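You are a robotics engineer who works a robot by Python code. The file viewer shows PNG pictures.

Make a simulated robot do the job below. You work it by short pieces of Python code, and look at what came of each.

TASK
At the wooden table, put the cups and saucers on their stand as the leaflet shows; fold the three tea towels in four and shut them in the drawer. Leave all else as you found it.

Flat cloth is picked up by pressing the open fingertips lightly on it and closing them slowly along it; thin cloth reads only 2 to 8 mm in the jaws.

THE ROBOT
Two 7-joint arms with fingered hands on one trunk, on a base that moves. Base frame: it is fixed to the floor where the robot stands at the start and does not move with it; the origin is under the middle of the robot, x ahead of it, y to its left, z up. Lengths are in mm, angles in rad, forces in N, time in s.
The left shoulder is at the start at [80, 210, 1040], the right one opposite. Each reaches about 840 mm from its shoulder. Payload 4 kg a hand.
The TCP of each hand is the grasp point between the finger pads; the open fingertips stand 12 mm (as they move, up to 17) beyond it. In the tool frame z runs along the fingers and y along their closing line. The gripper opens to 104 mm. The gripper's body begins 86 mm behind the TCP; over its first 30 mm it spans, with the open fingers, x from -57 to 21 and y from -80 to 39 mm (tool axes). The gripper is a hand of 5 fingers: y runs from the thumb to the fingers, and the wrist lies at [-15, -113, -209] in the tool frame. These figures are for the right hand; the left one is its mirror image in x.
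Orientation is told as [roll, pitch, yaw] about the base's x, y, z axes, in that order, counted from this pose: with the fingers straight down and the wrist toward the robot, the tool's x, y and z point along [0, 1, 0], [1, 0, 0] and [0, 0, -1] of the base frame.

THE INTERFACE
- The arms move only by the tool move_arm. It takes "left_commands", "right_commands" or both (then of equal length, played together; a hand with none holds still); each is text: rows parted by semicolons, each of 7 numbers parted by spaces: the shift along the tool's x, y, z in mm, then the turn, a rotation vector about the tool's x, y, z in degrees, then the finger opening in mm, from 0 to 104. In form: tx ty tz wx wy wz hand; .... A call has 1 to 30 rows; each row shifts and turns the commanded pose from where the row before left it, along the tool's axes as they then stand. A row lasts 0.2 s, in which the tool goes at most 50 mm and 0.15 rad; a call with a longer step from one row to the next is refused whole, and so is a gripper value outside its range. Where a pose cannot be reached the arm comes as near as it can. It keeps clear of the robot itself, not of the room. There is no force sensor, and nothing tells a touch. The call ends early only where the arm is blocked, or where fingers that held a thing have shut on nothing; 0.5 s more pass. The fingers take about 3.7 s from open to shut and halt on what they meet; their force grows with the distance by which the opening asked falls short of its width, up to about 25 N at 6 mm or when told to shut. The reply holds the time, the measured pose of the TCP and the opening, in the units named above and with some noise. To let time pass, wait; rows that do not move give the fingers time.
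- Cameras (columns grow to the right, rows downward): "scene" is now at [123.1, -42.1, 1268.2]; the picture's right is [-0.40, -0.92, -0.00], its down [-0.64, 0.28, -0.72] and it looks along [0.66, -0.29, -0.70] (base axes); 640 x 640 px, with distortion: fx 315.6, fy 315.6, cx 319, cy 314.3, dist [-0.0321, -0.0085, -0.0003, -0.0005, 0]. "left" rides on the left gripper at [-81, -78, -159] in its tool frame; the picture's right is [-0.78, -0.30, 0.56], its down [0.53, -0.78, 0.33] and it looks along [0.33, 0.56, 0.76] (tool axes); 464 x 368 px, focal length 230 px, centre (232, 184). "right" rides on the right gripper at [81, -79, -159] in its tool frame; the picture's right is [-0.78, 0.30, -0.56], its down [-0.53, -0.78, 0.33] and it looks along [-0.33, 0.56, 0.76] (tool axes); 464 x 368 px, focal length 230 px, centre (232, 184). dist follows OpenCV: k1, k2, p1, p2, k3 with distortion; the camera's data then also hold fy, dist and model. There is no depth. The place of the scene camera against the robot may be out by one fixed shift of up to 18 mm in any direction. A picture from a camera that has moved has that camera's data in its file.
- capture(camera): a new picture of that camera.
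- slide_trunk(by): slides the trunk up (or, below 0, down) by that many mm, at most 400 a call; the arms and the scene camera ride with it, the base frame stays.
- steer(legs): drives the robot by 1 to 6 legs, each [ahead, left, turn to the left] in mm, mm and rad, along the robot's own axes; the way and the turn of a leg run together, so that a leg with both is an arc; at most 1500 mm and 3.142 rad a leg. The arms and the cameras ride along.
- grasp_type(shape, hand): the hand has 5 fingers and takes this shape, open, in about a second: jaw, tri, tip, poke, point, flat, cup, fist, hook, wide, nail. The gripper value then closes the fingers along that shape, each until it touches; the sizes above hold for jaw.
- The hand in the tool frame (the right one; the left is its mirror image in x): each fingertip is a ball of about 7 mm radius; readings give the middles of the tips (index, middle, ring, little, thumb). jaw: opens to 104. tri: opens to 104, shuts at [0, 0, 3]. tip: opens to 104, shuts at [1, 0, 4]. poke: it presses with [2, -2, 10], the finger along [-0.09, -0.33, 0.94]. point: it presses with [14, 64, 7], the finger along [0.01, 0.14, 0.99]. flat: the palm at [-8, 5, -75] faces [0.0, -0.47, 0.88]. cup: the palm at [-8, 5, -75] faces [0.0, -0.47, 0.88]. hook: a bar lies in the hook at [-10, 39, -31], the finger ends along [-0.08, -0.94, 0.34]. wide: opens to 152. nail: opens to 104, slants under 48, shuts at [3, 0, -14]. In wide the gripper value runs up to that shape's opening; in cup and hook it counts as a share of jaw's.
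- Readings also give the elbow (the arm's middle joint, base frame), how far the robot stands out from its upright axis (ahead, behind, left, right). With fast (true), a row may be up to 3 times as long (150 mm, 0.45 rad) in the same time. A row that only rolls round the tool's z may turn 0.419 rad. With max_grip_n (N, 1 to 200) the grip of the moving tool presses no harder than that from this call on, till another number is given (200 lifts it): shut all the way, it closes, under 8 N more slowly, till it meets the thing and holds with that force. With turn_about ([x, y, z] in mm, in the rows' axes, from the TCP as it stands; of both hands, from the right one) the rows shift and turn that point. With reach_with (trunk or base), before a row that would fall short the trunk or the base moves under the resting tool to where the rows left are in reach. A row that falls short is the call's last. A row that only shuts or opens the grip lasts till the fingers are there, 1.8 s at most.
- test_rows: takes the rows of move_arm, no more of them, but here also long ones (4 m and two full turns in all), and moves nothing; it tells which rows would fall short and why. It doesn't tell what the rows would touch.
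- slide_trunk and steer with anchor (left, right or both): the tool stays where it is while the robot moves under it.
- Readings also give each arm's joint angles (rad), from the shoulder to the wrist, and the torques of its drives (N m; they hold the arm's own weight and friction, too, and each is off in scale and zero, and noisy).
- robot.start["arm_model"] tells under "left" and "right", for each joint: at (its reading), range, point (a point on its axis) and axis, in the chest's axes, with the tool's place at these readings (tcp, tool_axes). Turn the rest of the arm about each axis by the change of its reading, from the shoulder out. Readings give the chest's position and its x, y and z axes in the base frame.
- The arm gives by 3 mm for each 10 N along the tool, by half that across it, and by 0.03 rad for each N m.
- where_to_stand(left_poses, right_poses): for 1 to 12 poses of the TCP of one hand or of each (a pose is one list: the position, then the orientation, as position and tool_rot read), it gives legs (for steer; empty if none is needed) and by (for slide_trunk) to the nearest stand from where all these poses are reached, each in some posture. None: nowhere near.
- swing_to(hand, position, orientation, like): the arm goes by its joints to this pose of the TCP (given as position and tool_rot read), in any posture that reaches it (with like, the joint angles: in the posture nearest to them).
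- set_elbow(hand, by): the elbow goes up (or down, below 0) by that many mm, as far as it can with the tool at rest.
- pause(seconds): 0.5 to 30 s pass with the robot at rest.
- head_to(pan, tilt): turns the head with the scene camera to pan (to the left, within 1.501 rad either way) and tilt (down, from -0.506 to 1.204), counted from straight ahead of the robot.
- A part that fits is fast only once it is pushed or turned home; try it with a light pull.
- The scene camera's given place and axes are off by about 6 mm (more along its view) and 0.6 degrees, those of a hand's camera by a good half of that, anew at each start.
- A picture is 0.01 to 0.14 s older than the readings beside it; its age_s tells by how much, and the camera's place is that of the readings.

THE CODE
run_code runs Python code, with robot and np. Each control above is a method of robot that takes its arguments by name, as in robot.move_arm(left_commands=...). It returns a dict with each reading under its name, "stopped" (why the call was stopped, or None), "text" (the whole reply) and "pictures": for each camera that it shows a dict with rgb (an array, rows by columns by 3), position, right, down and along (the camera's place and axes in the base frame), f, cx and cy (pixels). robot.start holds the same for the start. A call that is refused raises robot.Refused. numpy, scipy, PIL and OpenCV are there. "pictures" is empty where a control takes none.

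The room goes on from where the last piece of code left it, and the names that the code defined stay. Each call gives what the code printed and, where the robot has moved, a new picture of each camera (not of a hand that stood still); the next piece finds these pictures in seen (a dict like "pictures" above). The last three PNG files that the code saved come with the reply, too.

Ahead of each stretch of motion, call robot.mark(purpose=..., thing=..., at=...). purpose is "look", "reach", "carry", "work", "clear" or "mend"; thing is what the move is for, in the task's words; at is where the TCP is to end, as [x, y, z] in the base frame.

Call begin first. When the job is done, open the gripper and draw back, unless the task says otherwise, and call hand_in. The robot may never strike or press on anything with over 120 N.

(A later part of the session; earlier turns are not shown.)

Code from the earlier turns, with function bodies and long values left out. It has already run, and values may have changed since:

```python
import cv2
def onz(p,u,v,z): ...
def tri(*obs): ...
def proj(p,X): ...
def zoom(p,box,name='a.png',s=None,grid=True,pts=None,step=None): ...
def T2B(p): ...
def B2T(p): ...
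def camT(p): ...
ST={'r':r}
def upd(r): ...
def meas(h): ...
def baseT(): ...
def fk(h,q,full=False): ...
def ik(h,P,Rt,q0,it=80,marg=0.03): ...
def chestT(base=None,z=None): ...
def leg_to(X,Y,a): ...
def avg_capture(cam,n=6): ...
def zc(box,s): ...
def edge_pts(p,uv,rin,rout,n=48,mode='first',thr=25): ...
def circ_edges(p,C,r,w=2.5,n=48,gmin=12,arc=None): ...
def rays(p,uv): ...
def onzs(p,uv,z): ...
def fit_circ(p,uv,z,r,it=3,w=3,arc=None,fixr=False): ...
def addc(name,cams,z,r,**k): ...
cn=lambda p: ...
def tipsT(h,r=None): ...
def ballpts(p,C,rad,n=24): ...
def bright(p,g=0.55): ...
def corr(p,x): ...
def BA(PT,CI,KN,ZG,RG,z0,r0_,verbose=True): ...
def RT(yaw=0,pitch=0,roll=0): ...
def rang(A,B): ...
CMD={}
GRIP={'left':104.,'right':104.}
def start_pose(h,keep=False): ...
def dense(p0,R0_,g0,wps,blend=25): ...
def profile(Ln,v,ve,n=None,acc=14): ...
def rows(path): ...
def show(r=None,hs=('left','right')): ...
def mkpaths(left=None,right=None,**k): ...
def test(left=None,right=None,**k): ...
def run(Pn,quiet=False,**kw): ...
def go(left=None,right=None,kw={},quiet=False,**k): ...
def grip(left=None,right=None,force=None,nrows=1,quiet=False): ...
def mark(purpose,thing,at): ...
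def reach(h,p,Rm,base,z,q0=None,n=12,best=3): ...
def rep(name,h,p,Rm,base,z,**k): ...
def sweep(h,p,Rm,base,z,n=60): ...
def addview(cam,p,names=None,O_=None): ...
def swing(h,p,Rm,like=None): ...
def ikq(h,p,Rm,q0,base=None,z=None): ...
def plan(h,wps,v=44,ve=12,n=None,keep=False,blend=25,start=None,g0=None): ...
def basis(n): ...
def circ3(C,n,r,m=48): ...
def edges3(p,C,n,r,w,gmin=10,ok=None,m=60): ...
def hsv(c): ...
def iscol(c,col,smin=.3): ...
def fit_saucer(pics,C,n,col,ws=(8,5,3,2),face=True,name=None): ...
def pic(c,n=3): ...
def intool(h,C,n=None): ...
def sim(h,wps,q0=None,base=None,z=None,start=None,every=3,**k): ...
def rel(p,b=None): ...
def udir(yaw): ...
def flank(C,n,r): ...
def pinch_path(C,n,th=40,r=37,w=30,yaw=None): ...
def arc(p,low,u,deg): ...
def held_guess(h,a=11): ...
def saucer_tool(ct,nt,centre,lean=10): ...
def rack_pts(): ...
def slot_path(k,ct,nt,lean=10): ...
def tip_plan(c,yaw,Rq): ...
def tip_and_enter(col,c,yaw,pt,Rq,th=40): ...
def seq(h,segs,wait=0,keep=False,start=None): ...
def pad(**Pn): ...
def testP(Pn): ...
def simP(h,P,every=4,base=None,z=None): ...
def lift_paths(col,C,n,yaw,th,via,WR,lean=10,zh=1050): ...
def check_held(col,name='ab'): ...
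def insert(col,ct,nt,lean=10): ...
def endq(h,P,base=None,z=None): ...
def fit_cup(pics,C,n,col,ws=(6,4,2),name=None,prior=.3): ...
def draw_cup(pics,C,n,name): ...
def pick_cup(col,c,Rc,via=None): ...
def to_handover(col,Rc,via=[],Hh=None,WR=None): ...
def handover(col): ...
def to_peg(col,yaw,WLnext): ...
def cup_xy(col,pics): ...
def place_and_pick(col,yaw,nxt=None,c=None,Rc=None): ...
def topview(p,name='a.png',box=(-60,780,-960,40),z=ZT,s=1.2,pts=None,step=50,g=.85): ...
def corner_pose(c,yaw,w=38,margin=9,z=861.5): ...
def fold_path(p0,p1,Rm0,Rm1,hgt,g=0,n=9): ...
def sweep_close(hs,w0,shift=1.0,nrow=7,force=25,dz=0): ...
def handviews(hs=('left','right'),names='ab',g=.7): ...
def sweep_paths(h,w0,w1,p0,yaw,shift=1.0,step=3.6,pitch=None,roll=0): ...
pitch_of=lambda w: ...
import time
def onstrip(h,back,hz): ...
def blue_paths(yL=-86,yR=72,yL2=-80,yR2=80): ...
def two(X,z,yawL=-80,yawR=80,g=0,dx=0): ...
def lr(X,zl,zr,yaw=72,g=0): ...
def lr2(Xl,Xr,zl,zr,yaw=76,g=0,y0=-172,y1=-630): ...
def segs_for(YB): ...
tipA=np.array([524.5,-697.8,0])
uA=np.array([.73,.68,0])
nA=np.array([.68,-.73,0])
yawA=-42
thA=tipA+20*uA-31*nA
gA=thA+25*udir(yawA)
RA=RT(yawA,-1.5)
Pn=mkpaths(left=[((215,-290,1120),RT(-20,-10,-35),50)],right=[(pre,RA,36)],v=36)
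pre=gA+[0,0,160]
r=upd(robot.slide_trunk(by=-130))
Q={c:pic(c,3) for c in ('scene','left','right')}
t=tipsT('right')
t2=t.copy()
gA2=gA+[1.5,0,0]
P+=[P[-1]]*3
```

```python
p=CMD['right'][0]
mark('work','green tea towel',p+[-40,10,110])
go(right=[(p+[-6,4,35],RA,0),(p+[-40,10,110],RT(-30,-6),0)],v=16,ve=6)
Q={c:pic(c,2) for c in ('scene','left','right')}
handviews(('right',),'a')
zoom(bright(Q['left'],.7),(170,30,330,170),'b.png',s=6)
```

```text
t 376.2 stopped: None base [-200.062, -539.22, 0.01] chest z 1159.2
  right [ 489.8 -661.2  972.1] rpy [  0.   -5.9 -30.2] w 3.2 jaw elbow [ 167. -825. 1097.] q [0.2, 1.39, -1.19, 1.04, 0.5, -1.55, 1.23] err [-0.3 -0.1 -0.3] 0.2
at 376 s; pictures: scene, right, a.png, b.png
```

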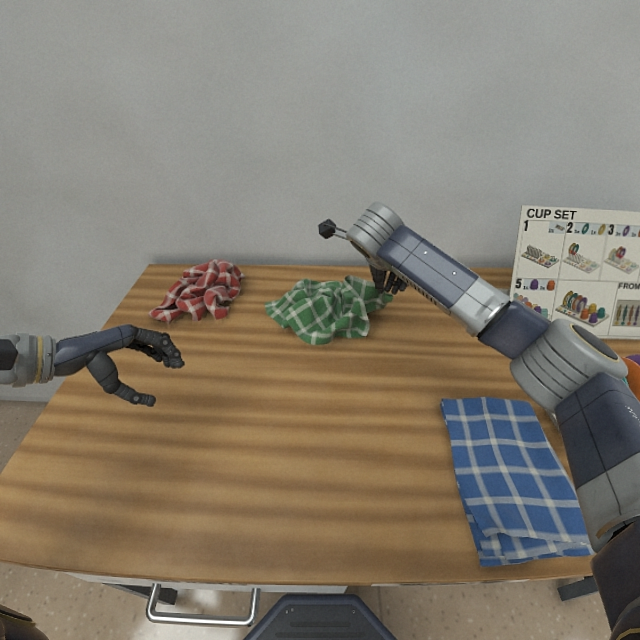

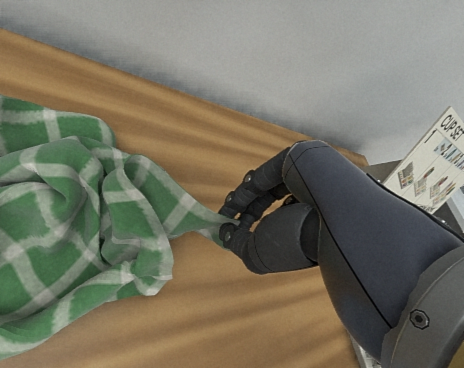

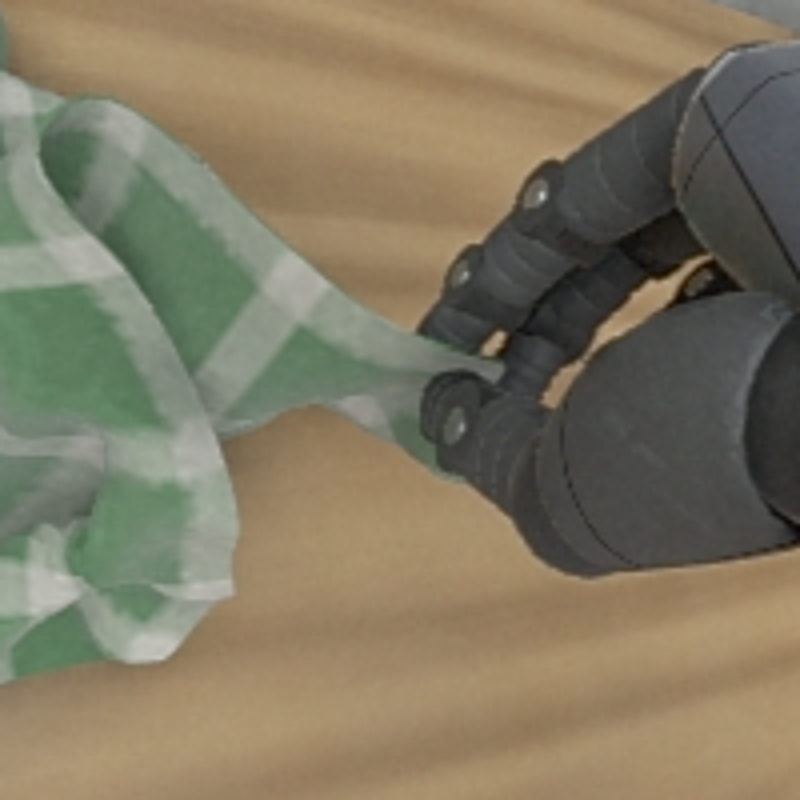

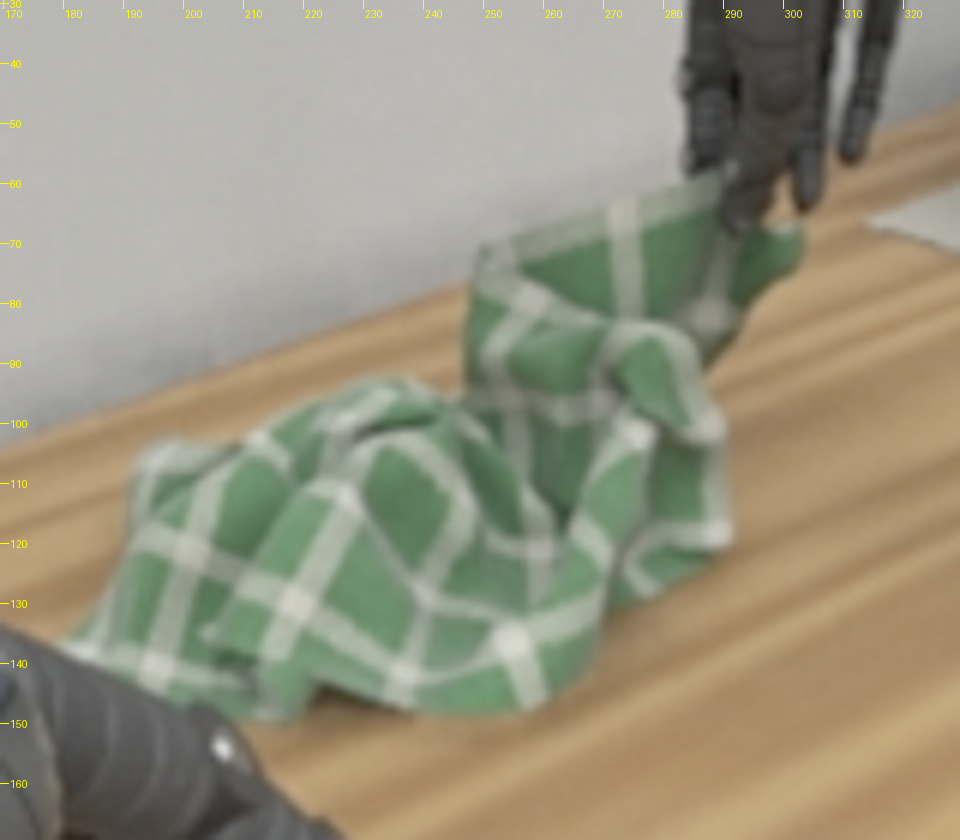

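```python
hp=np.array([270,-590,1335.])
mark('work','green tea towel',hp)
Pn=mkpaths(right=[((400,-625,1025),RT(-15,-10),0),(hp-[0,0,295],RT(0,-12),0)],v=24,ve=8)
print(endq('right',Pn['right']))
run(Pn)
if ST['r']['right_width']>1.5 if 'right_width' in ST['r'] else True:
    r=upd(robot.slide_trunk(by=295,anchor='left')); CMD.clear(); show(r)
Q={c:pic(c,2) for c in ('scene','left','right')}
```

```text
([0.4, 1.35, -1.16, 2.04, 0.64, -1.88, 1.23], np.float64(0.12), np.float64(0.1), np.float64(0.12), 1088)
t 379.2 stopped: None base [-200.062, -539.22, 0.01] chest z 1158.4
  right [ 270.  -590.  1039.4] rpy [ -0.  -12.2  -0. ] w 3.6 jaw elbow [ 148. -886. 1115.] q [0.42, 1.45, -1.23, 2.05, 0.71, -1.84, 1.33] err [ 0.   0.  -0.6] 0.2
t 384.2 stopped: None base [-200.062, -539.22, 0.01] chest z 1456.7
  left [ 214.4 -290.7  999.3] rpy [-35.  -10.2 -20.2] w 50.0 jaw elbow [-156. -219. 1180.] q [1.67, 0.4, -1.41, 1.3, 1.44, -1.23, -0.86] err  
  right [ 269.7 -589.8 1333.8] rpy [ -0.  -12.1  -0. ] w 3.6 jaw elbow [ 147. -885. 1411.] q [0.42, 1.44, -1.23, 2.05, 0.7, -1.84, 1.33] err
at 385 s; pictures: scene, right
```

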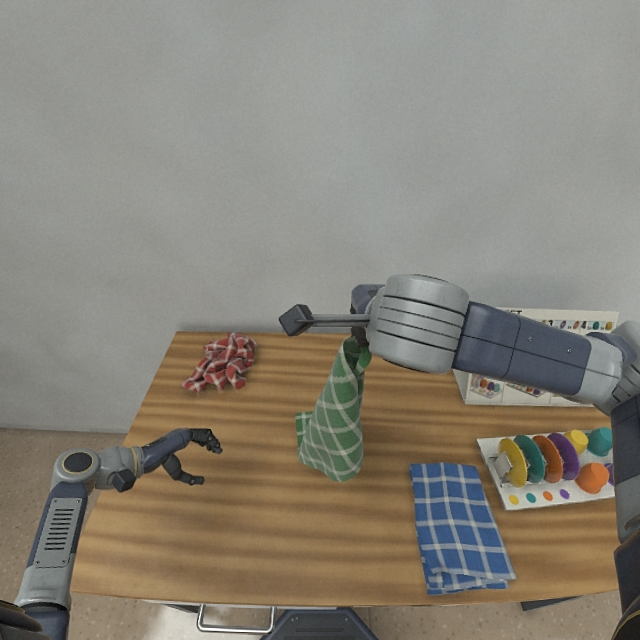

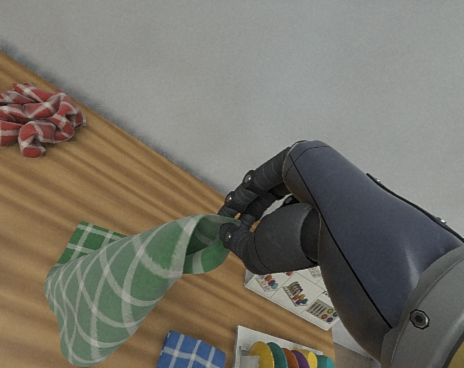

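```python
Q={c:pic(c,4) for c in ('scene','left','right')}
zoom(bright(Q['scene'],.7),(270,320,400,495),'a.png',s=6)
zoom(bright(Q['left'],.7),(0,0,464,368),'b.png',s=2)
zoom(bright(Q['right'],.7),(30,190,260,368),'c.png',s=5)
```

```text
at 385 s; pictures: a.png, b.png, c.png
```

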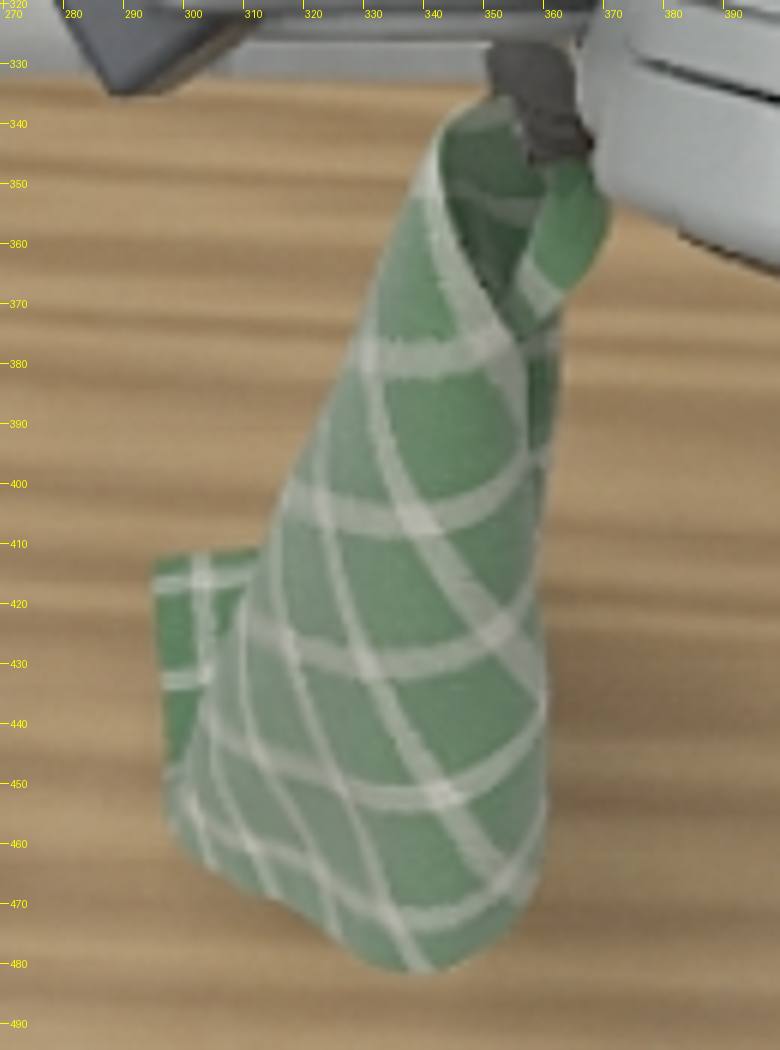

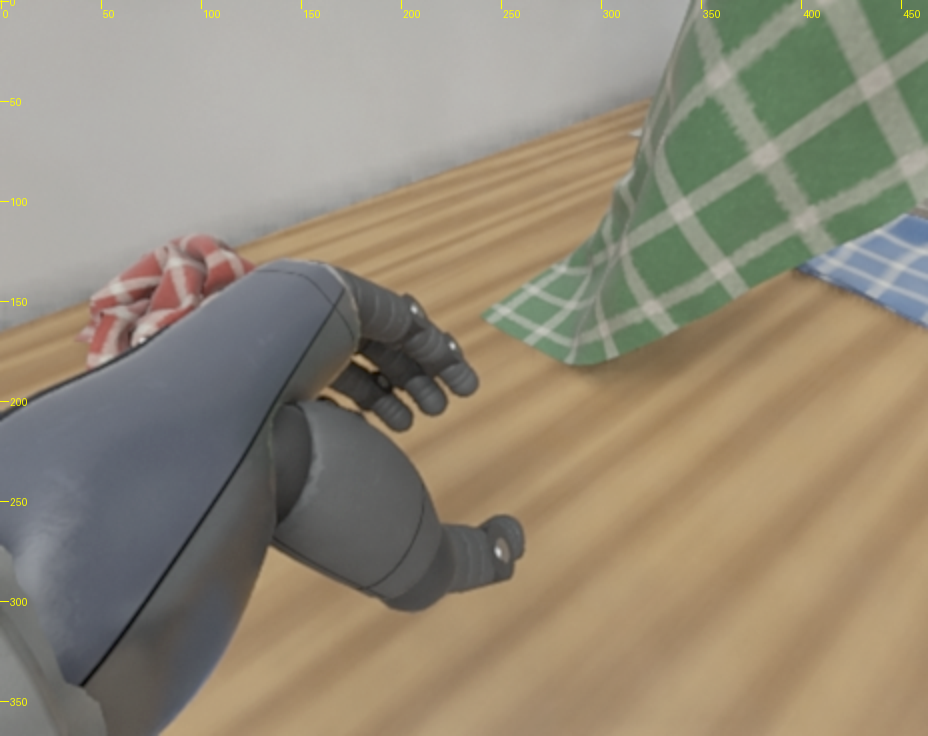

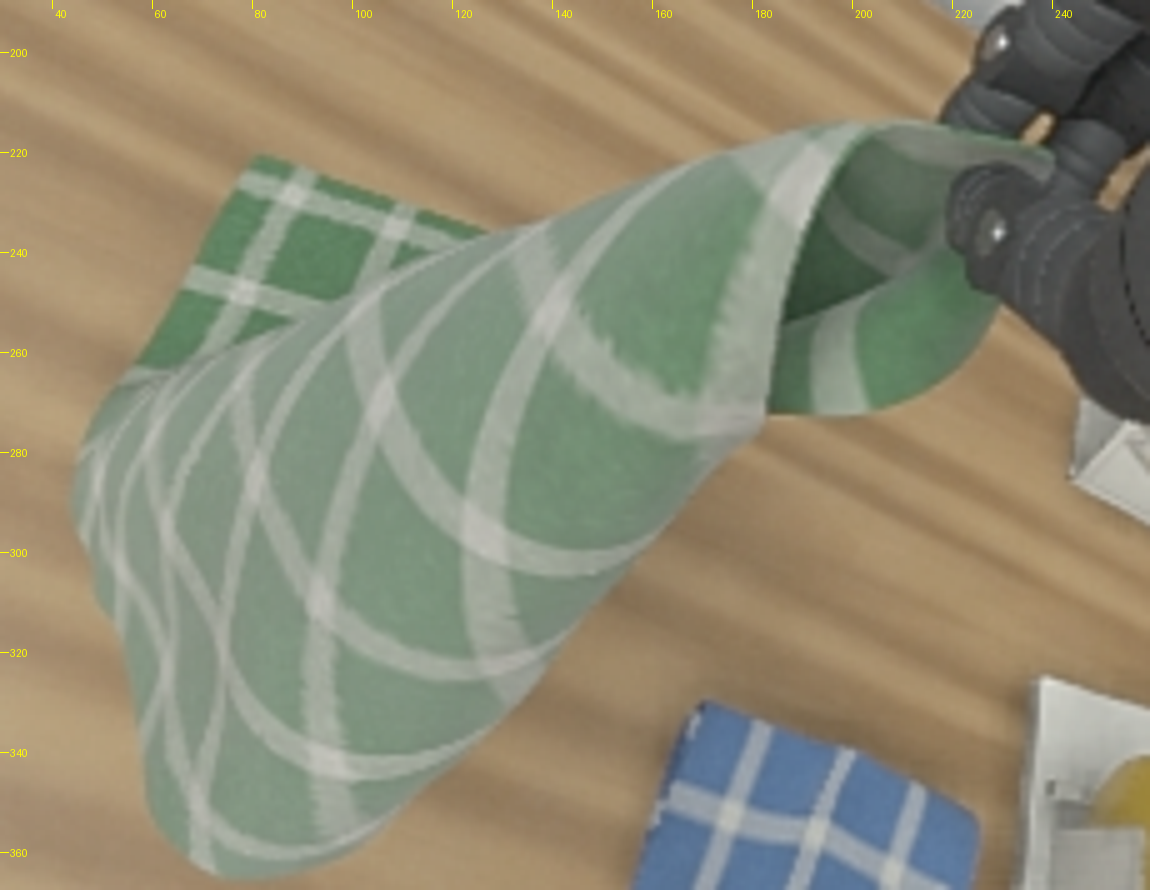

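```python
S,L,Rr=Q['scene'],Q['left'],Q['right']
print('C',tri((S,294.5,412.7),(L,240.5,158),(Rr,80.5,220.3)))
print('long1',tri((S,296,433),(L,263,171),(Rr,66,245)))
print('short2',tri((Rr,110,230),(L,280,133)))
for nm,p,u,v in (('C',Rr,80.5,220.3),('l1',Rr,66,245),('s1',Rr,91,223),('s2',Rr,110,230),('s3',Rr,127,236)): print(nm,onz(p,u,v,852.5))
topview(Rr,'a.png',box=(230,450,-620,-380),z=853,s=4,step=25);
```

```text
C (array([ 427.6, -457.4,  853.2]), [0.8, 2.2, 1.4])
long1 (array([ 365. , -465.1,  853.3]), [0.4, 0.5, 0.3])
short2 (array([ 406.3, -530.3,  897.3]), [13.3, 13.3])
C [ 429.3 -456.8  852.5]
l1 [ 365.  -464.9  852.5]
s1 [ 434.5 -479.5  852.5]
s2 [ 439.6 -526.   852.5]
s3 [ 445.1 -570.   852.5]
at 385 s; pictures: a.png
```

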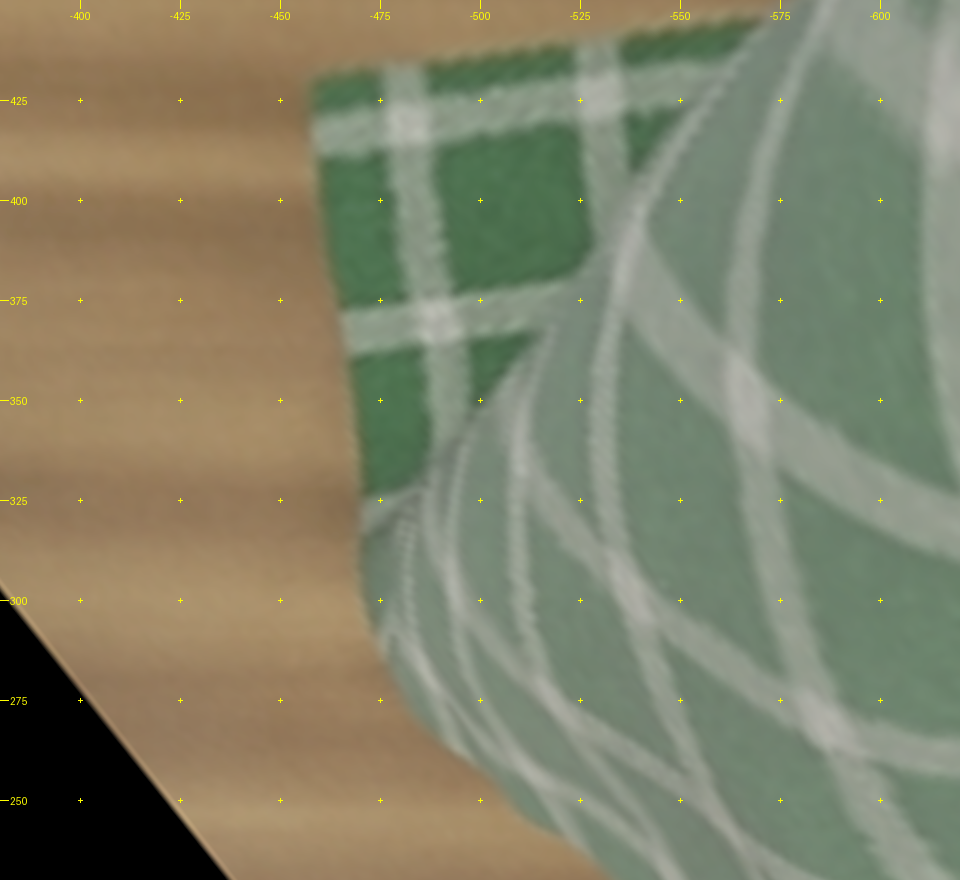

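```python
Cg=np.array([429,-457,0.]); uL=udir(187); yawC=-83
thC=Cg+20*uL+4*udir(yawC); gC=thC+24*udir(yawC); gC[2]=862.0; RC=RT(yawC,-0.8); print(gC)
Pn=mkpaths(left=[((330,-390,1050),RT(-60,-5,-10),34),(gC+[0,0,190],RC,34)],right=[((272,-592,1335),RT(15,-42),0)],v=32)
print(endq('left',Pn['left']),endq('right',Pn['right']))
for h,p,R_ in (('left',gC,RC),('right',(272,-592,1335),RT(15,-42))):
    q,e1,e2,el=ikq(h,p,R_,np.array(endq(h,Pn[h])[0]),z=1290); print(h,q.round(2),e1,el.round())
if testP(Pn):
    mark('reach','green tea towel',gC)
    run(Pn,quiet=True)
    r=upd(robot.slide_trunk(by=-165,anchor='right')); CMD.clear(); show(r)
    Q={c:pic(c,2) for c in ('scene','left','right')}
    t=tipsT('left'); t2=t.copy(); t2[:,2]=853
    zoom(bright(Q['left'],.65),(150,130,350,330),'a.png',s=5,pts=proj(Q['left'],t2)); print(t.round(1))
```

```text
[ 412.6 -487.2  862. ]
([0.14, 1.11, -1.14, 0.48, 1.66, -1.14, -1.38], np.float64(0.26), np.float64(0.1), np.float64(0.14), 1181) ([0.78, 1.28, -1.68, 2.33, -0.06, -1.32, 1.4], np.float64(0.2), np.float64(0.1), np.float64(0.07), 1374)
left [ 0.1  1.1 -1.1  0.4  1.7 -1.1 -1.5] 0.09634473223405546 [ 136. -282. 1145.]
right [ 0.7  1.7 -1.   2.2  0.7 -1.5  1.2] 0.14401791860494656 [ 107. -942. 1310.]
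15 rows: every row is in reach
t 392.5 stopped: None base [-200.062, -539.22, 0.01] chest z 1289.8
  left [ 413.  -485.9  888. ] rpy [ -0.2  -0.5 -82.6] w 34.2 jaw elbow [ 134. -263. 1148.] q [0.18, 1.1, -1.15, 0.54, 1.63, -1.14, -1.34] err  
  right [ 273.4 -592.  1335.9] rpy [  0.  -42.   15.1] w 3.6 jaw elbow [ 114. -940. 1313.] q [0.64, 1.68, -0.98, 2.22, 0.7, -1.53, 1.17] err  
[[ 410.1 -510.9  884.3]
 [ 427.9 -508.3  883.9]
 [ 443.6 -507.1  888.3]
 [ 458.6 -507.1  900. ]
 [ 410.1 -461.4  884.9]]
at 393 s; pictures: scene, right, left, a.png
```

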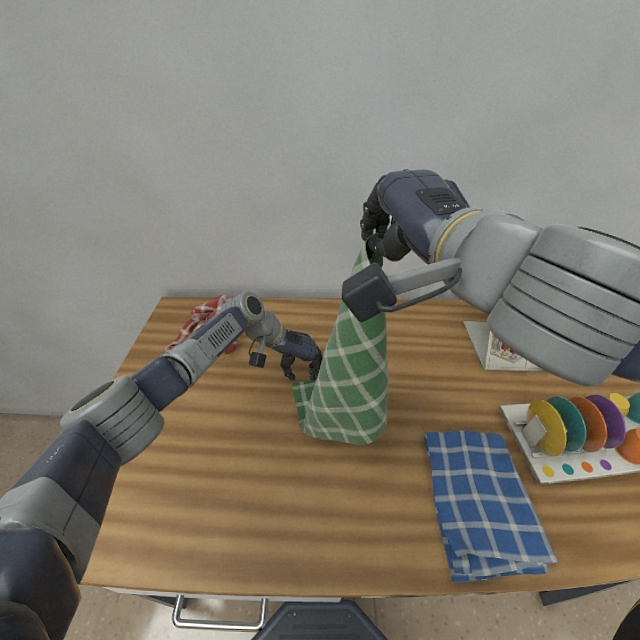

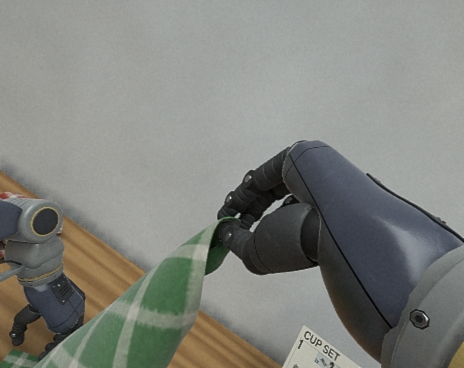

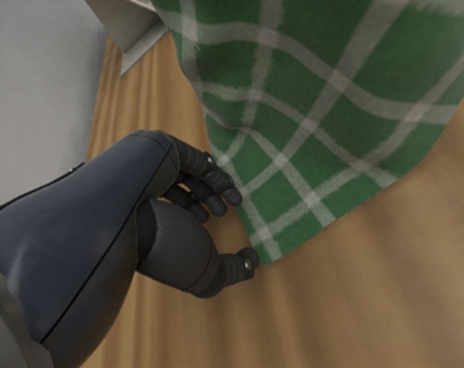

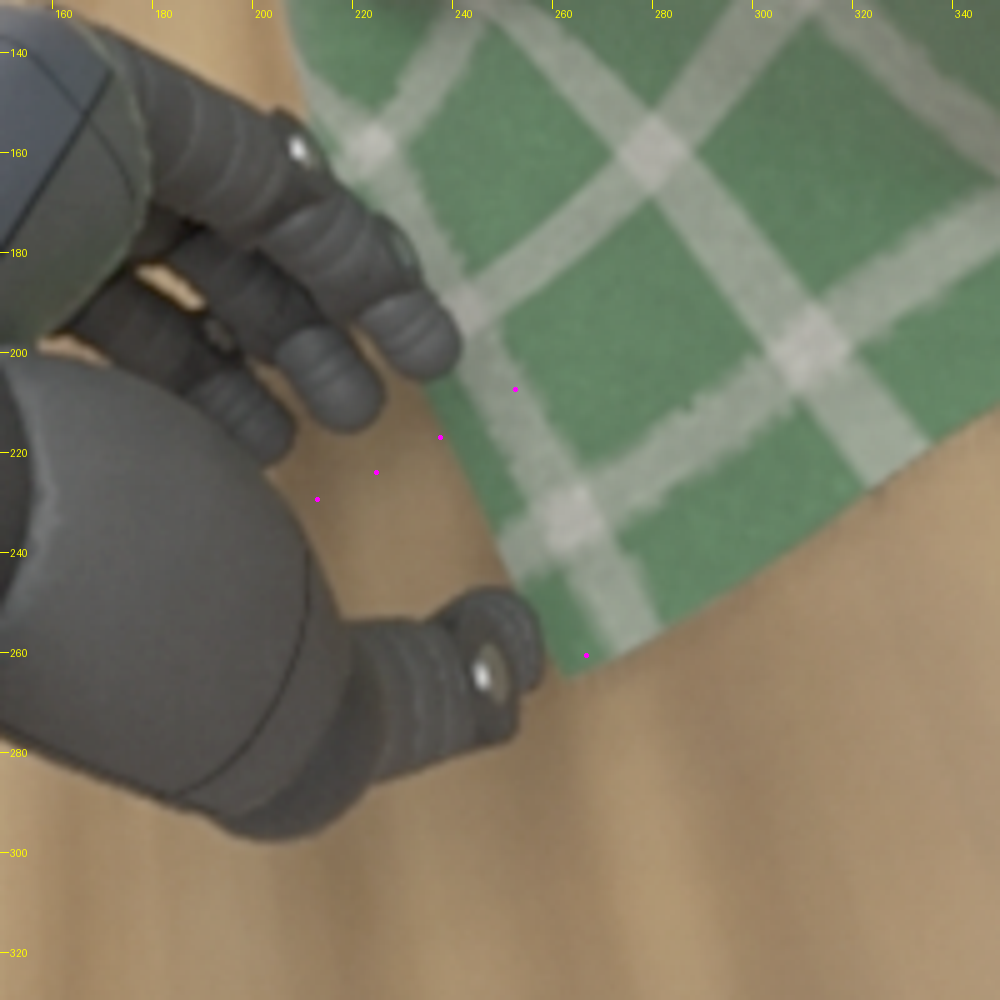

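```python
L=Q['left']; Cg=onz(L,263.5,265,852.5); l1=onz(L,324,226,852.5); s1=onz(L,237,214,852.5); print(Cg,l1,s1)
uL=(l1-Cg)/np.linalg.norm(l1-Cg); yawC=np.degrees(np.arctan2(uL[1],uL[0]))%360-270; print(yawC)
thC=Cg+21*uL+4*udir(yawC); gC=thC+24*udir(yawC); gC[2]=861.8; RC=RT(yawC,-0.8); print(gC)
mark('reach','green tea towel',gC)
run({'left':seq('left',[([(gC+[0,0,10],RC,34)],dict(v=12,ve=8)),([(gC,RC,34)],dict(v=5,ve=3))])}); print(tipsT('left').round(1))
P=sweep_paths('left',34,14,gC,yawC,shift=-1,step=3.4,pitch=lambda w:-0.8)
run({'left':P},max_grip_n=14); print(tipsT('left').round(1))
handviews(('left',),'a')
```

```text
[ 414.3 -459.1  852.5] [ 357.3 -471.9  852.5] [ 428.1 -511.7  852.5]
-77.29132139414443
[ 399.9 -491.   861.8]
t 394.3 stopped: None base [-200.062, -539.22, 0.01] chest z 1289.9
  left [ 399.8 -491.2  862.7] rpy [  0.   -0.9 -77.6] w 34.6 jaw elbow [ 117. -252. 1126.] q [0.23, 1.02, -1.18, 0.65, 1.57, -1.04, -1.23] err [-0.2 -0.2  0.9] 0.3
[[ 399.1 -516.4  859.2]
 [ 416.6 -512.3  858.8]
 [ 432.1 -509.7  863.3]
 [ 446.9 -508.3  875. ]
 [ 393.8 -466.   858.8]]
t 396.0 stopped: None base [-200.062, -539.22, 0.01] chest z 1289.8
  left [ 397.9 -481.2  861.5] rpy [ -0.1  -1.  -77.5] w 13.6 jaw elbow [ 113. -245. 1123.] q [0.26, 1.01, -1.18, 0.67, 1.56, -1.05, -1.24] err [ 0.2  0.1 -0.3] 0.3
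[[ 395.9 -494.3  857.9]
 [ 410.9 -488.4  860.2]
 [ 426.5 -485.3  861.4]
 [ 442.3 -482.9  873.2]
 [ 396.  -478.7  862.6]]
at 396 s; pictures: scene, left, a.png
```

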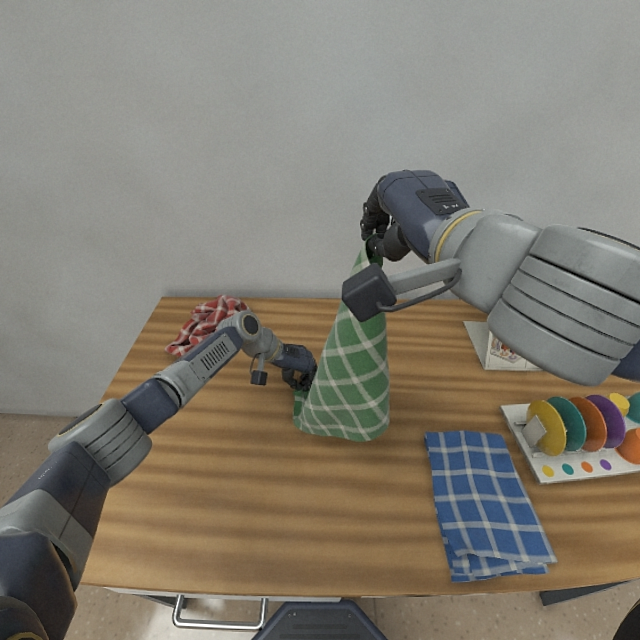

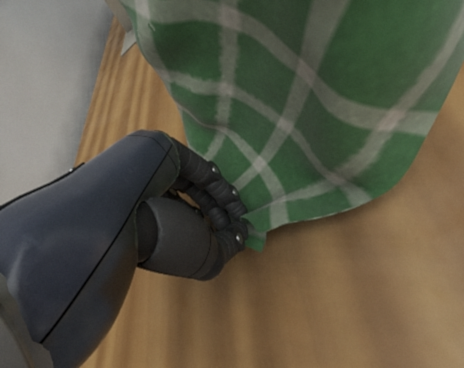

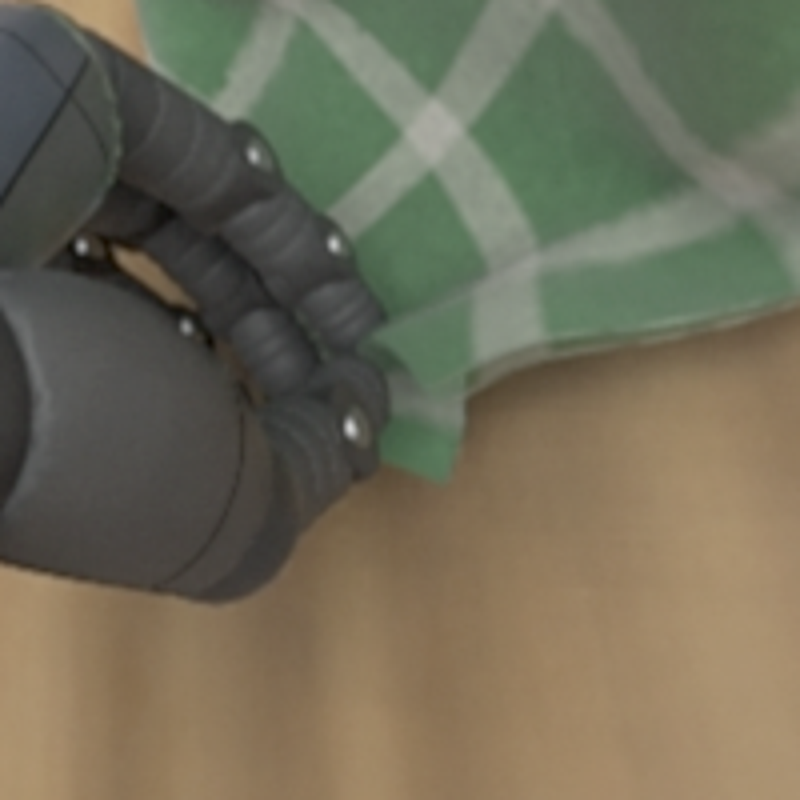

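```python
p=CMD['left'][0]
P=[(*CMD['left'],None)]+[(p,RC,w) for w in (8,0,0,0,0)]
run({'left':P},max_grip_n=14); print(tipsT('left').round(1))
mark('work','green tea towel',p+[-5,8,35])
go(left=[(p+[-5,8,35],RC,0)],v=12,ve=6); print(tipsT('left').round(1))
handviews(('left',),'a')
```

```text
t 399.1 stopped: None base [-200.062, -539.22, 0.01] chest z 1289.8
  left [ 398.1 -480.8  862. ] rpy [ -0.1  -1.  -77.5] w 4.2 jaw elbow [ 113. -245. 1124.] q [0.26, 1.01, -1.18, 0.67, 1.56, -1.05, -1.24] err [0.4 0.4 0.2] 0.3
[[ 392.7 -489.8  858.2]
 [ 410.7 -484.5  860.2]
 [ 425.6 -479.2  862.4]
 [ 441.8 -476.7  874.4]
 [ 398.3 -479.   862.2]]
STOPPED stopped in row 4 (left hand): the held thing left the tool; the commanded pose is now the measured one
t 400.4 stopped: stopped in row 4 (left hand): the held thing left the tool; the commanded pose is now the measured one base [-200.062, -539.22, 0.01] chest z 1289.4
  left [ 392.4 -473.1  896.2] rpy [  0.1  -0.9 -77. ] w 0.0 jaw elbow [ 109. -222. 1132.] q [0.35, 1.04, -1.22, 0.83, 1.55, -1.09, -1.12] err [-0.3  0.1 -0.6] 0.3
[[ 386.9 -479.6  892.5]
 [ 403.7 -474.7  892.2]
 [ 420.4 -469.8  896.2]
 [ 436.  -468.7  908.8]
 [ 392.6 -471.   894.1]]
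at 400 s; pictures: scene, left, a.png
```

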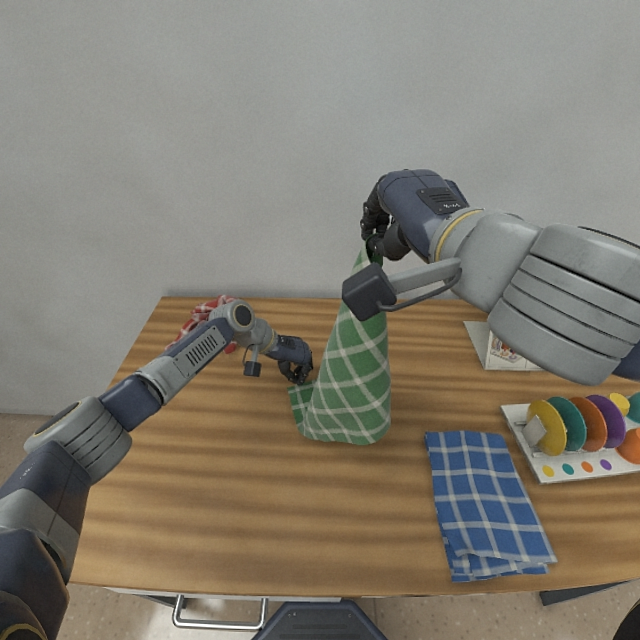

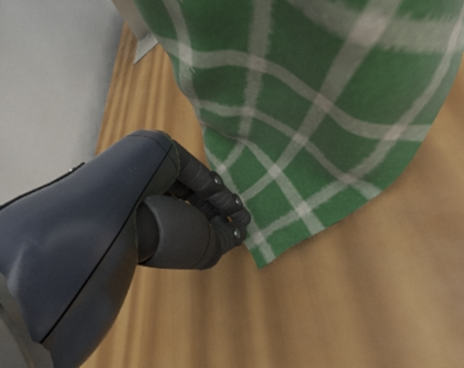

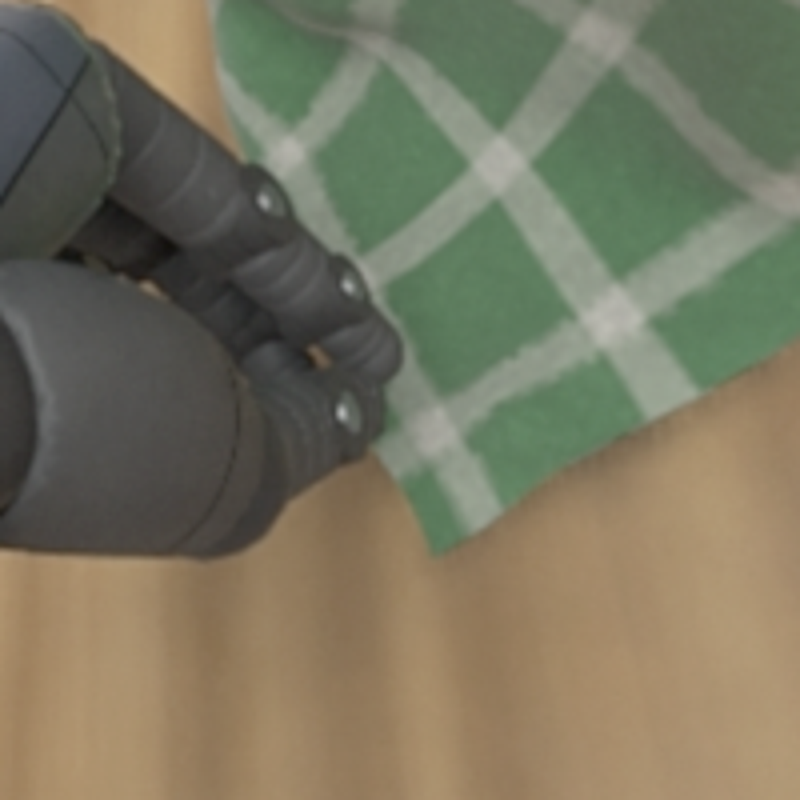

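```python
CMD['left']=meas('left'); GRIP['left']=0
wl=np.array([170,-420,960.]); RW=RT(40,0,-70)
Pn=mkpaths(left=[((330,-400,960),RT(-40,0,-25),50),(wl,RW,50)],right=[((272,-592,1378),RT(15,-48),0)],v=36)
print(endq('left',Pn['left']),endq('right',Pn['right']))
q,e1,e2,el=ikq('left',wl,RW,np.array(endq('left',Pn['left'])[0]),z=1455); print(q.round(2),e1,el.round())
if testP(Pn):
    mark('mend','green tea towel',wl)
    run(Pn,quiet=True)
    r=upd(robot.slide_trunk(by=166,anchor='left')); CMD.clear(); show(r)
    Q={c:pic(c,1) for c in ('scene','left','right')}
```

```text
([1.72, 0.9, -2.54, 2.08, -0.99, -0.68, 2.97], np.float64(0.03), np.float64(75.6), np.float64(1.3), 1003) ([0.66, 1.72, -0.91, 2.19, 0.67, -1.49, 1.15], np.float64(0.36), np.float64(0.1), np.float64(0.03), 1308)
[ 1.8  0.6 -2.5  1.6 -1.2 -0.4  3. ] 94.64384506037426 [-183. -157. 1213.]
24 rows: every row is in reach
t 408.0 stopped: None base [-200.062, -539.22, 0.01] chest z 1313.7
  left [ 170.2 -420.4  960.1] rpy [-69.9   0.1  40.1] w 49.6 jaw elbow [-324. -417. 1108.] q [0.41, -0.75, -0.15, 1.94, 1.59, -0.45, -0.49] err  
  right [ 272.2 -592.4 1402.5] rpy [ -0.1 -47.8  15.2] w 3.6 jaw elbow [ 114. -939. 1350.] q [0.65, 1.73, -0.91, 2.2, 0.68, -1.52, 1.15] err
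at 408 s; pictures: scene, right, left
```

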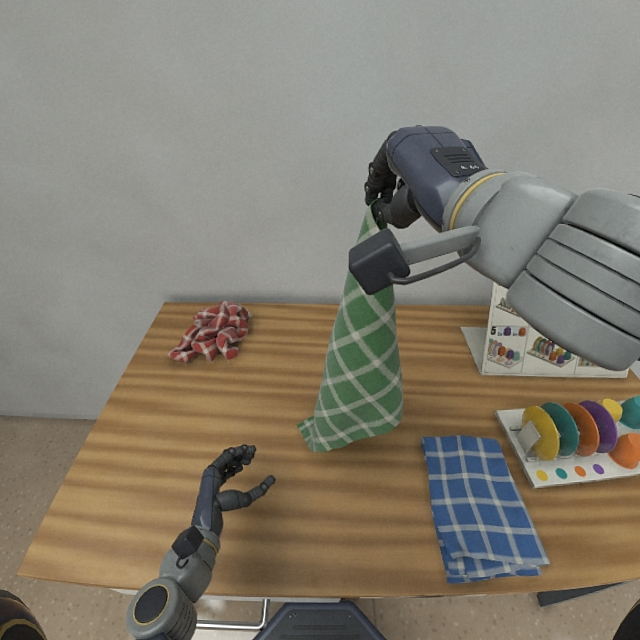

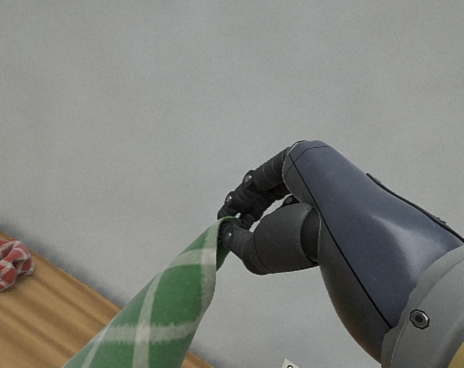

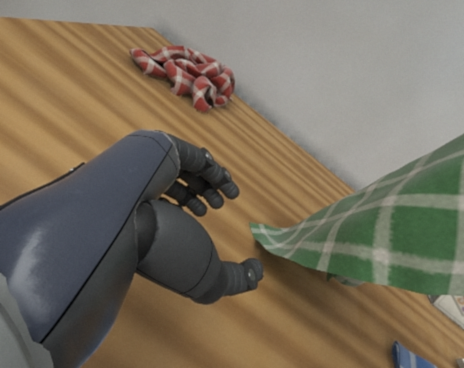

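```python
print(r['text'][:600])
for p,R_,nm in (((390,-560,950),RT(45,0,-65),'a'),((390,-560,950),RT(15,0,-55),'b'),((390,-520,980),RT(30,0,-65),'c')):
    print(nm); sweep('left',p,R_,baseT(),1455,n=30)
print('now'); sweep('left',(170,-420,960),RT(40,0,-70),baseT(),1313,n=30)
```

```text
time_s: 408.0
left_position: [740.5, -392.1, 960.1]
left_tool_rot: [-1.22, 0.002, 0.438]
left_gripper_width: 49.6
left_shape: jaw
left_fingertips: [[-5.8, 31.9, 3.9], [11.2, 31.4, 4.4], [27.7, 32.8, -0.1], [42.9, 34.7, -12.0], [-0.6, -34.4, 3.6]]
left_joint angles: [0.407, -0.752, -0.152, 1.944, 1.59, -0.449, -0.494]
left_joint torques: [-0.67, -3.85, -0.54, 7.65, 0.37, -0.17, -0.02]
left_elbow: [264.0, -261.0, 1108.0]
left hand out of reach, approached as far as the arm can: row 1
right_position: [794.5, -584.7, 1402.5]
right_tool_rot: [-0.002, -0.834, 0.004]
right_gripper_width: 3.6
right_sh
a
   m 0.38 [-1.01, 0.82, 2.18, 0.7, 1.54, -0.58, -1.7] [ -14. -528. 1260.]
   m 0.66 [-1.1, 0.7, 1.87, 0.7, -1.18, 0.44, 1.39] [ -49. -511. 1230.]
   m 0.66 [-1.09, 0.47, 1.22, 0.7, -0.07, 0.31, 0.88] [ -78. -451. 1185.]
   m 0.66 [-0.9, 0.37, 0.69, 0.7, 0.67, 0.34, 0.48] [ -75. -407. 1169.]
   m 0.17 [-0.16, 0.9, -2.39, 0.7, -0.21, -0.99, -2.42] [ 119. -350. 1279.]
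   m 0.66 [-0.24, 0.35, -0.58, 0.7, 1.53, 0.55, 0.24] [ -35. -336. 1168.]
b
   m 0.57 [-0.78, 0.84, 2.0, 0.76, 0.44, -0.75, -1.03] [  29. -499. 1261.]
   m 0.73 [-0.78, 0.52, 1.18, 0.76, 0.93, -0.54, -0.62] [ -35. -440. 1191.]
   m 0.73 [-0.62, 0.42, 0.7, 0.76, 1.13, -0.43, -0.48] [ -43. -399. 1174.]
   m 0.73 [-0.24, 0.36, -0.02, 0.77, 1.38, -0.29, -0.34] [ -38. -347. 1168.]
   m 0.73 [0.14, 0.43, -0.77, 0.77, 1.78, -0.13, -0.35] [ -16. -296. 1176.]
   m 0.49 [0.3, 0.56, -1.29, 0.76, -2.37, -0.06, -2.1] [  17. -261. 1197.]
c
   m 0.88 [-0.98, 0.36, 1.2, 0.94, 1.44, -0.36, -0.67] [ -83. -420. 1172.]
   m 0.90 [-0.69, 0.25, 0.62, 0.94, 1.74, -0.22, -0.68] [ -86. -372. 1160.]
   m 0.90 [0.13, 0.24, -0.56, 0.94, 0.06, 0.08, 1.38] [ -70. -309. 1159.]
now
   m 0.20 [1.41, -0.95, -0.31, 1.94, 1.17, -1.18, -0.69] [-167. -578. 1154.]
   m 0.25 [1.22, -0.9, -0.31, 1.94, 1.26, -1.03, -0.62] [-213. -557. 1141.]
   m 0.35 [0.79, -0.8, -0.25, 1.94, 1.42, -0.7, -0.52] [-288. -487. 1118.]
   m 0.41 [0.37, -0.74, -0.15, 1.94, 1.6, -0.4, -0.49] [-327. -404. 1105.]
   m 0.43 [0.11, -0.72, -0.08, 1.94, 1.77, -0.23, -0.55] [-335. -351. 1100.]
   m 0.44 [-0.16, -0.71, 0.0, 1.94, -0.62, 0.08, 1.96] [-333. -295. 1099.]
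   m 0.43 [-0.4, -0.72, 0.07, 1.94, 1.1, 0.13, 0.34] [-321. -248. 1100.]
at 408 s; pictures: none, as the robot has not moved
```

```python
CMD.clear()
Pn=mkpaths(left=[((270,-420,985),RT(20,0,-60),50)],right=[((375,-625,1535),RT(20,-62),0)],v=18,ve=6)
print(endq('left',Pn['left']),endq('right',Pn['right']))
if testP(Pn):
    mark('mend','green tea towel',(375,-625,1535))
    run(Pn)
    Q={c:pic(c,1) for c in ('scene','left')}
```

```text
([0.35, -0.17, -0.14, 1.85, 0.88, -0.89, 0.21], np.float64(0.45), np.float64(0.1), np.float64(0.14), 1021) ([0.69, 1.7, -0.8, 1.75, 0.69, -0.98, 0.8], np.float64(0.4), np.float64(0.0), np.float64(0.07), 1338)
11 rows: every row is in reach
t 412.7 stopped: None base [-200.062, -539.22, 0.01] chest z 1314.6
  left [ 270.2 -420.4  985.2] rpy [-59.9  -0.1  19.9] w 49.6 jaw elbow [-190. -352. 1023.] q [0.33, -0.17, -0.11, 1.86, 0.9, -0.9, 0.2] err [ 0.2 -0.4  0.2] 0.2
  right [ 374.6 -625.4 1535.3] rpy [  0.2 -62.2  19.5] w 3.6 jaw elbow [ 107. -949. 1343.] q [0.69, 1.71, -0.79, 1.77, 0.68, -1.0, 0.83] err [-0.4 -0.4  0.3] 0.4
at 413 s; pictures: scene, right, left
```

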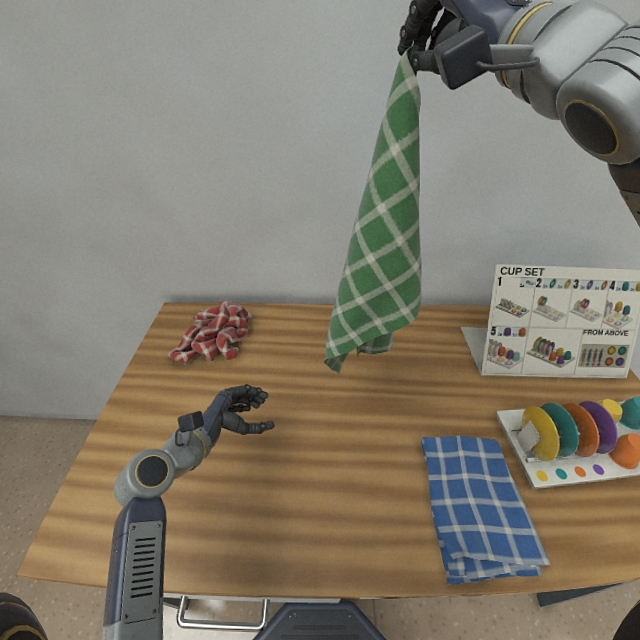

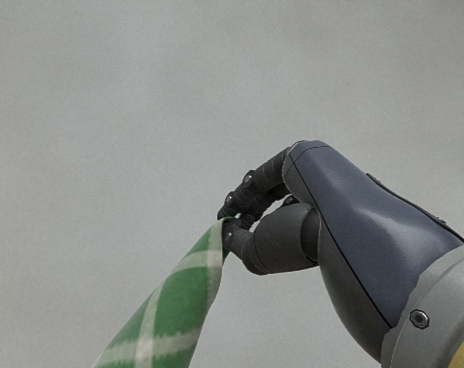

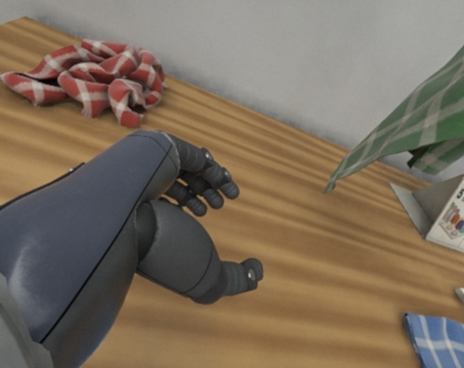

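```python
def greenmask(rgb):
    a=rgb.astype(int); return (a[...,1]>a[...,0]+4)&(a[...,1]>a[...,2]+4)
for i in range(6):
    p=robot.capture(camera='left'); im=p['pictures']['left']['rgb']; m=greenmask(im); m[:, :250]=False; m[260:]=False
    m=cv2.morphologyEx(m.astype(np.uint8),cv2.MORPH_OPEN,np.ones((2,2),np.uint8))>0
    ys,xs=np.nonzero(m); k=np.argmax(ys-xs); print(p.get('time_s'),xs[k],ys[k]); time.sleep(.25)
Q={c:pic(c,2) for c in ('scene','left')}
zoom(bright(Q['scene'],.7),(300,240,440,390),'a.png',s=7)
zoom(bright(Q['left'],.7),(290,60,464,230),'b.png',s=6)
```

```text
None 326 192
None 327 191
None 327 191
None 327 191
None 326 192
None 327 191
at 418 s; pictures: a.png, b.png
```

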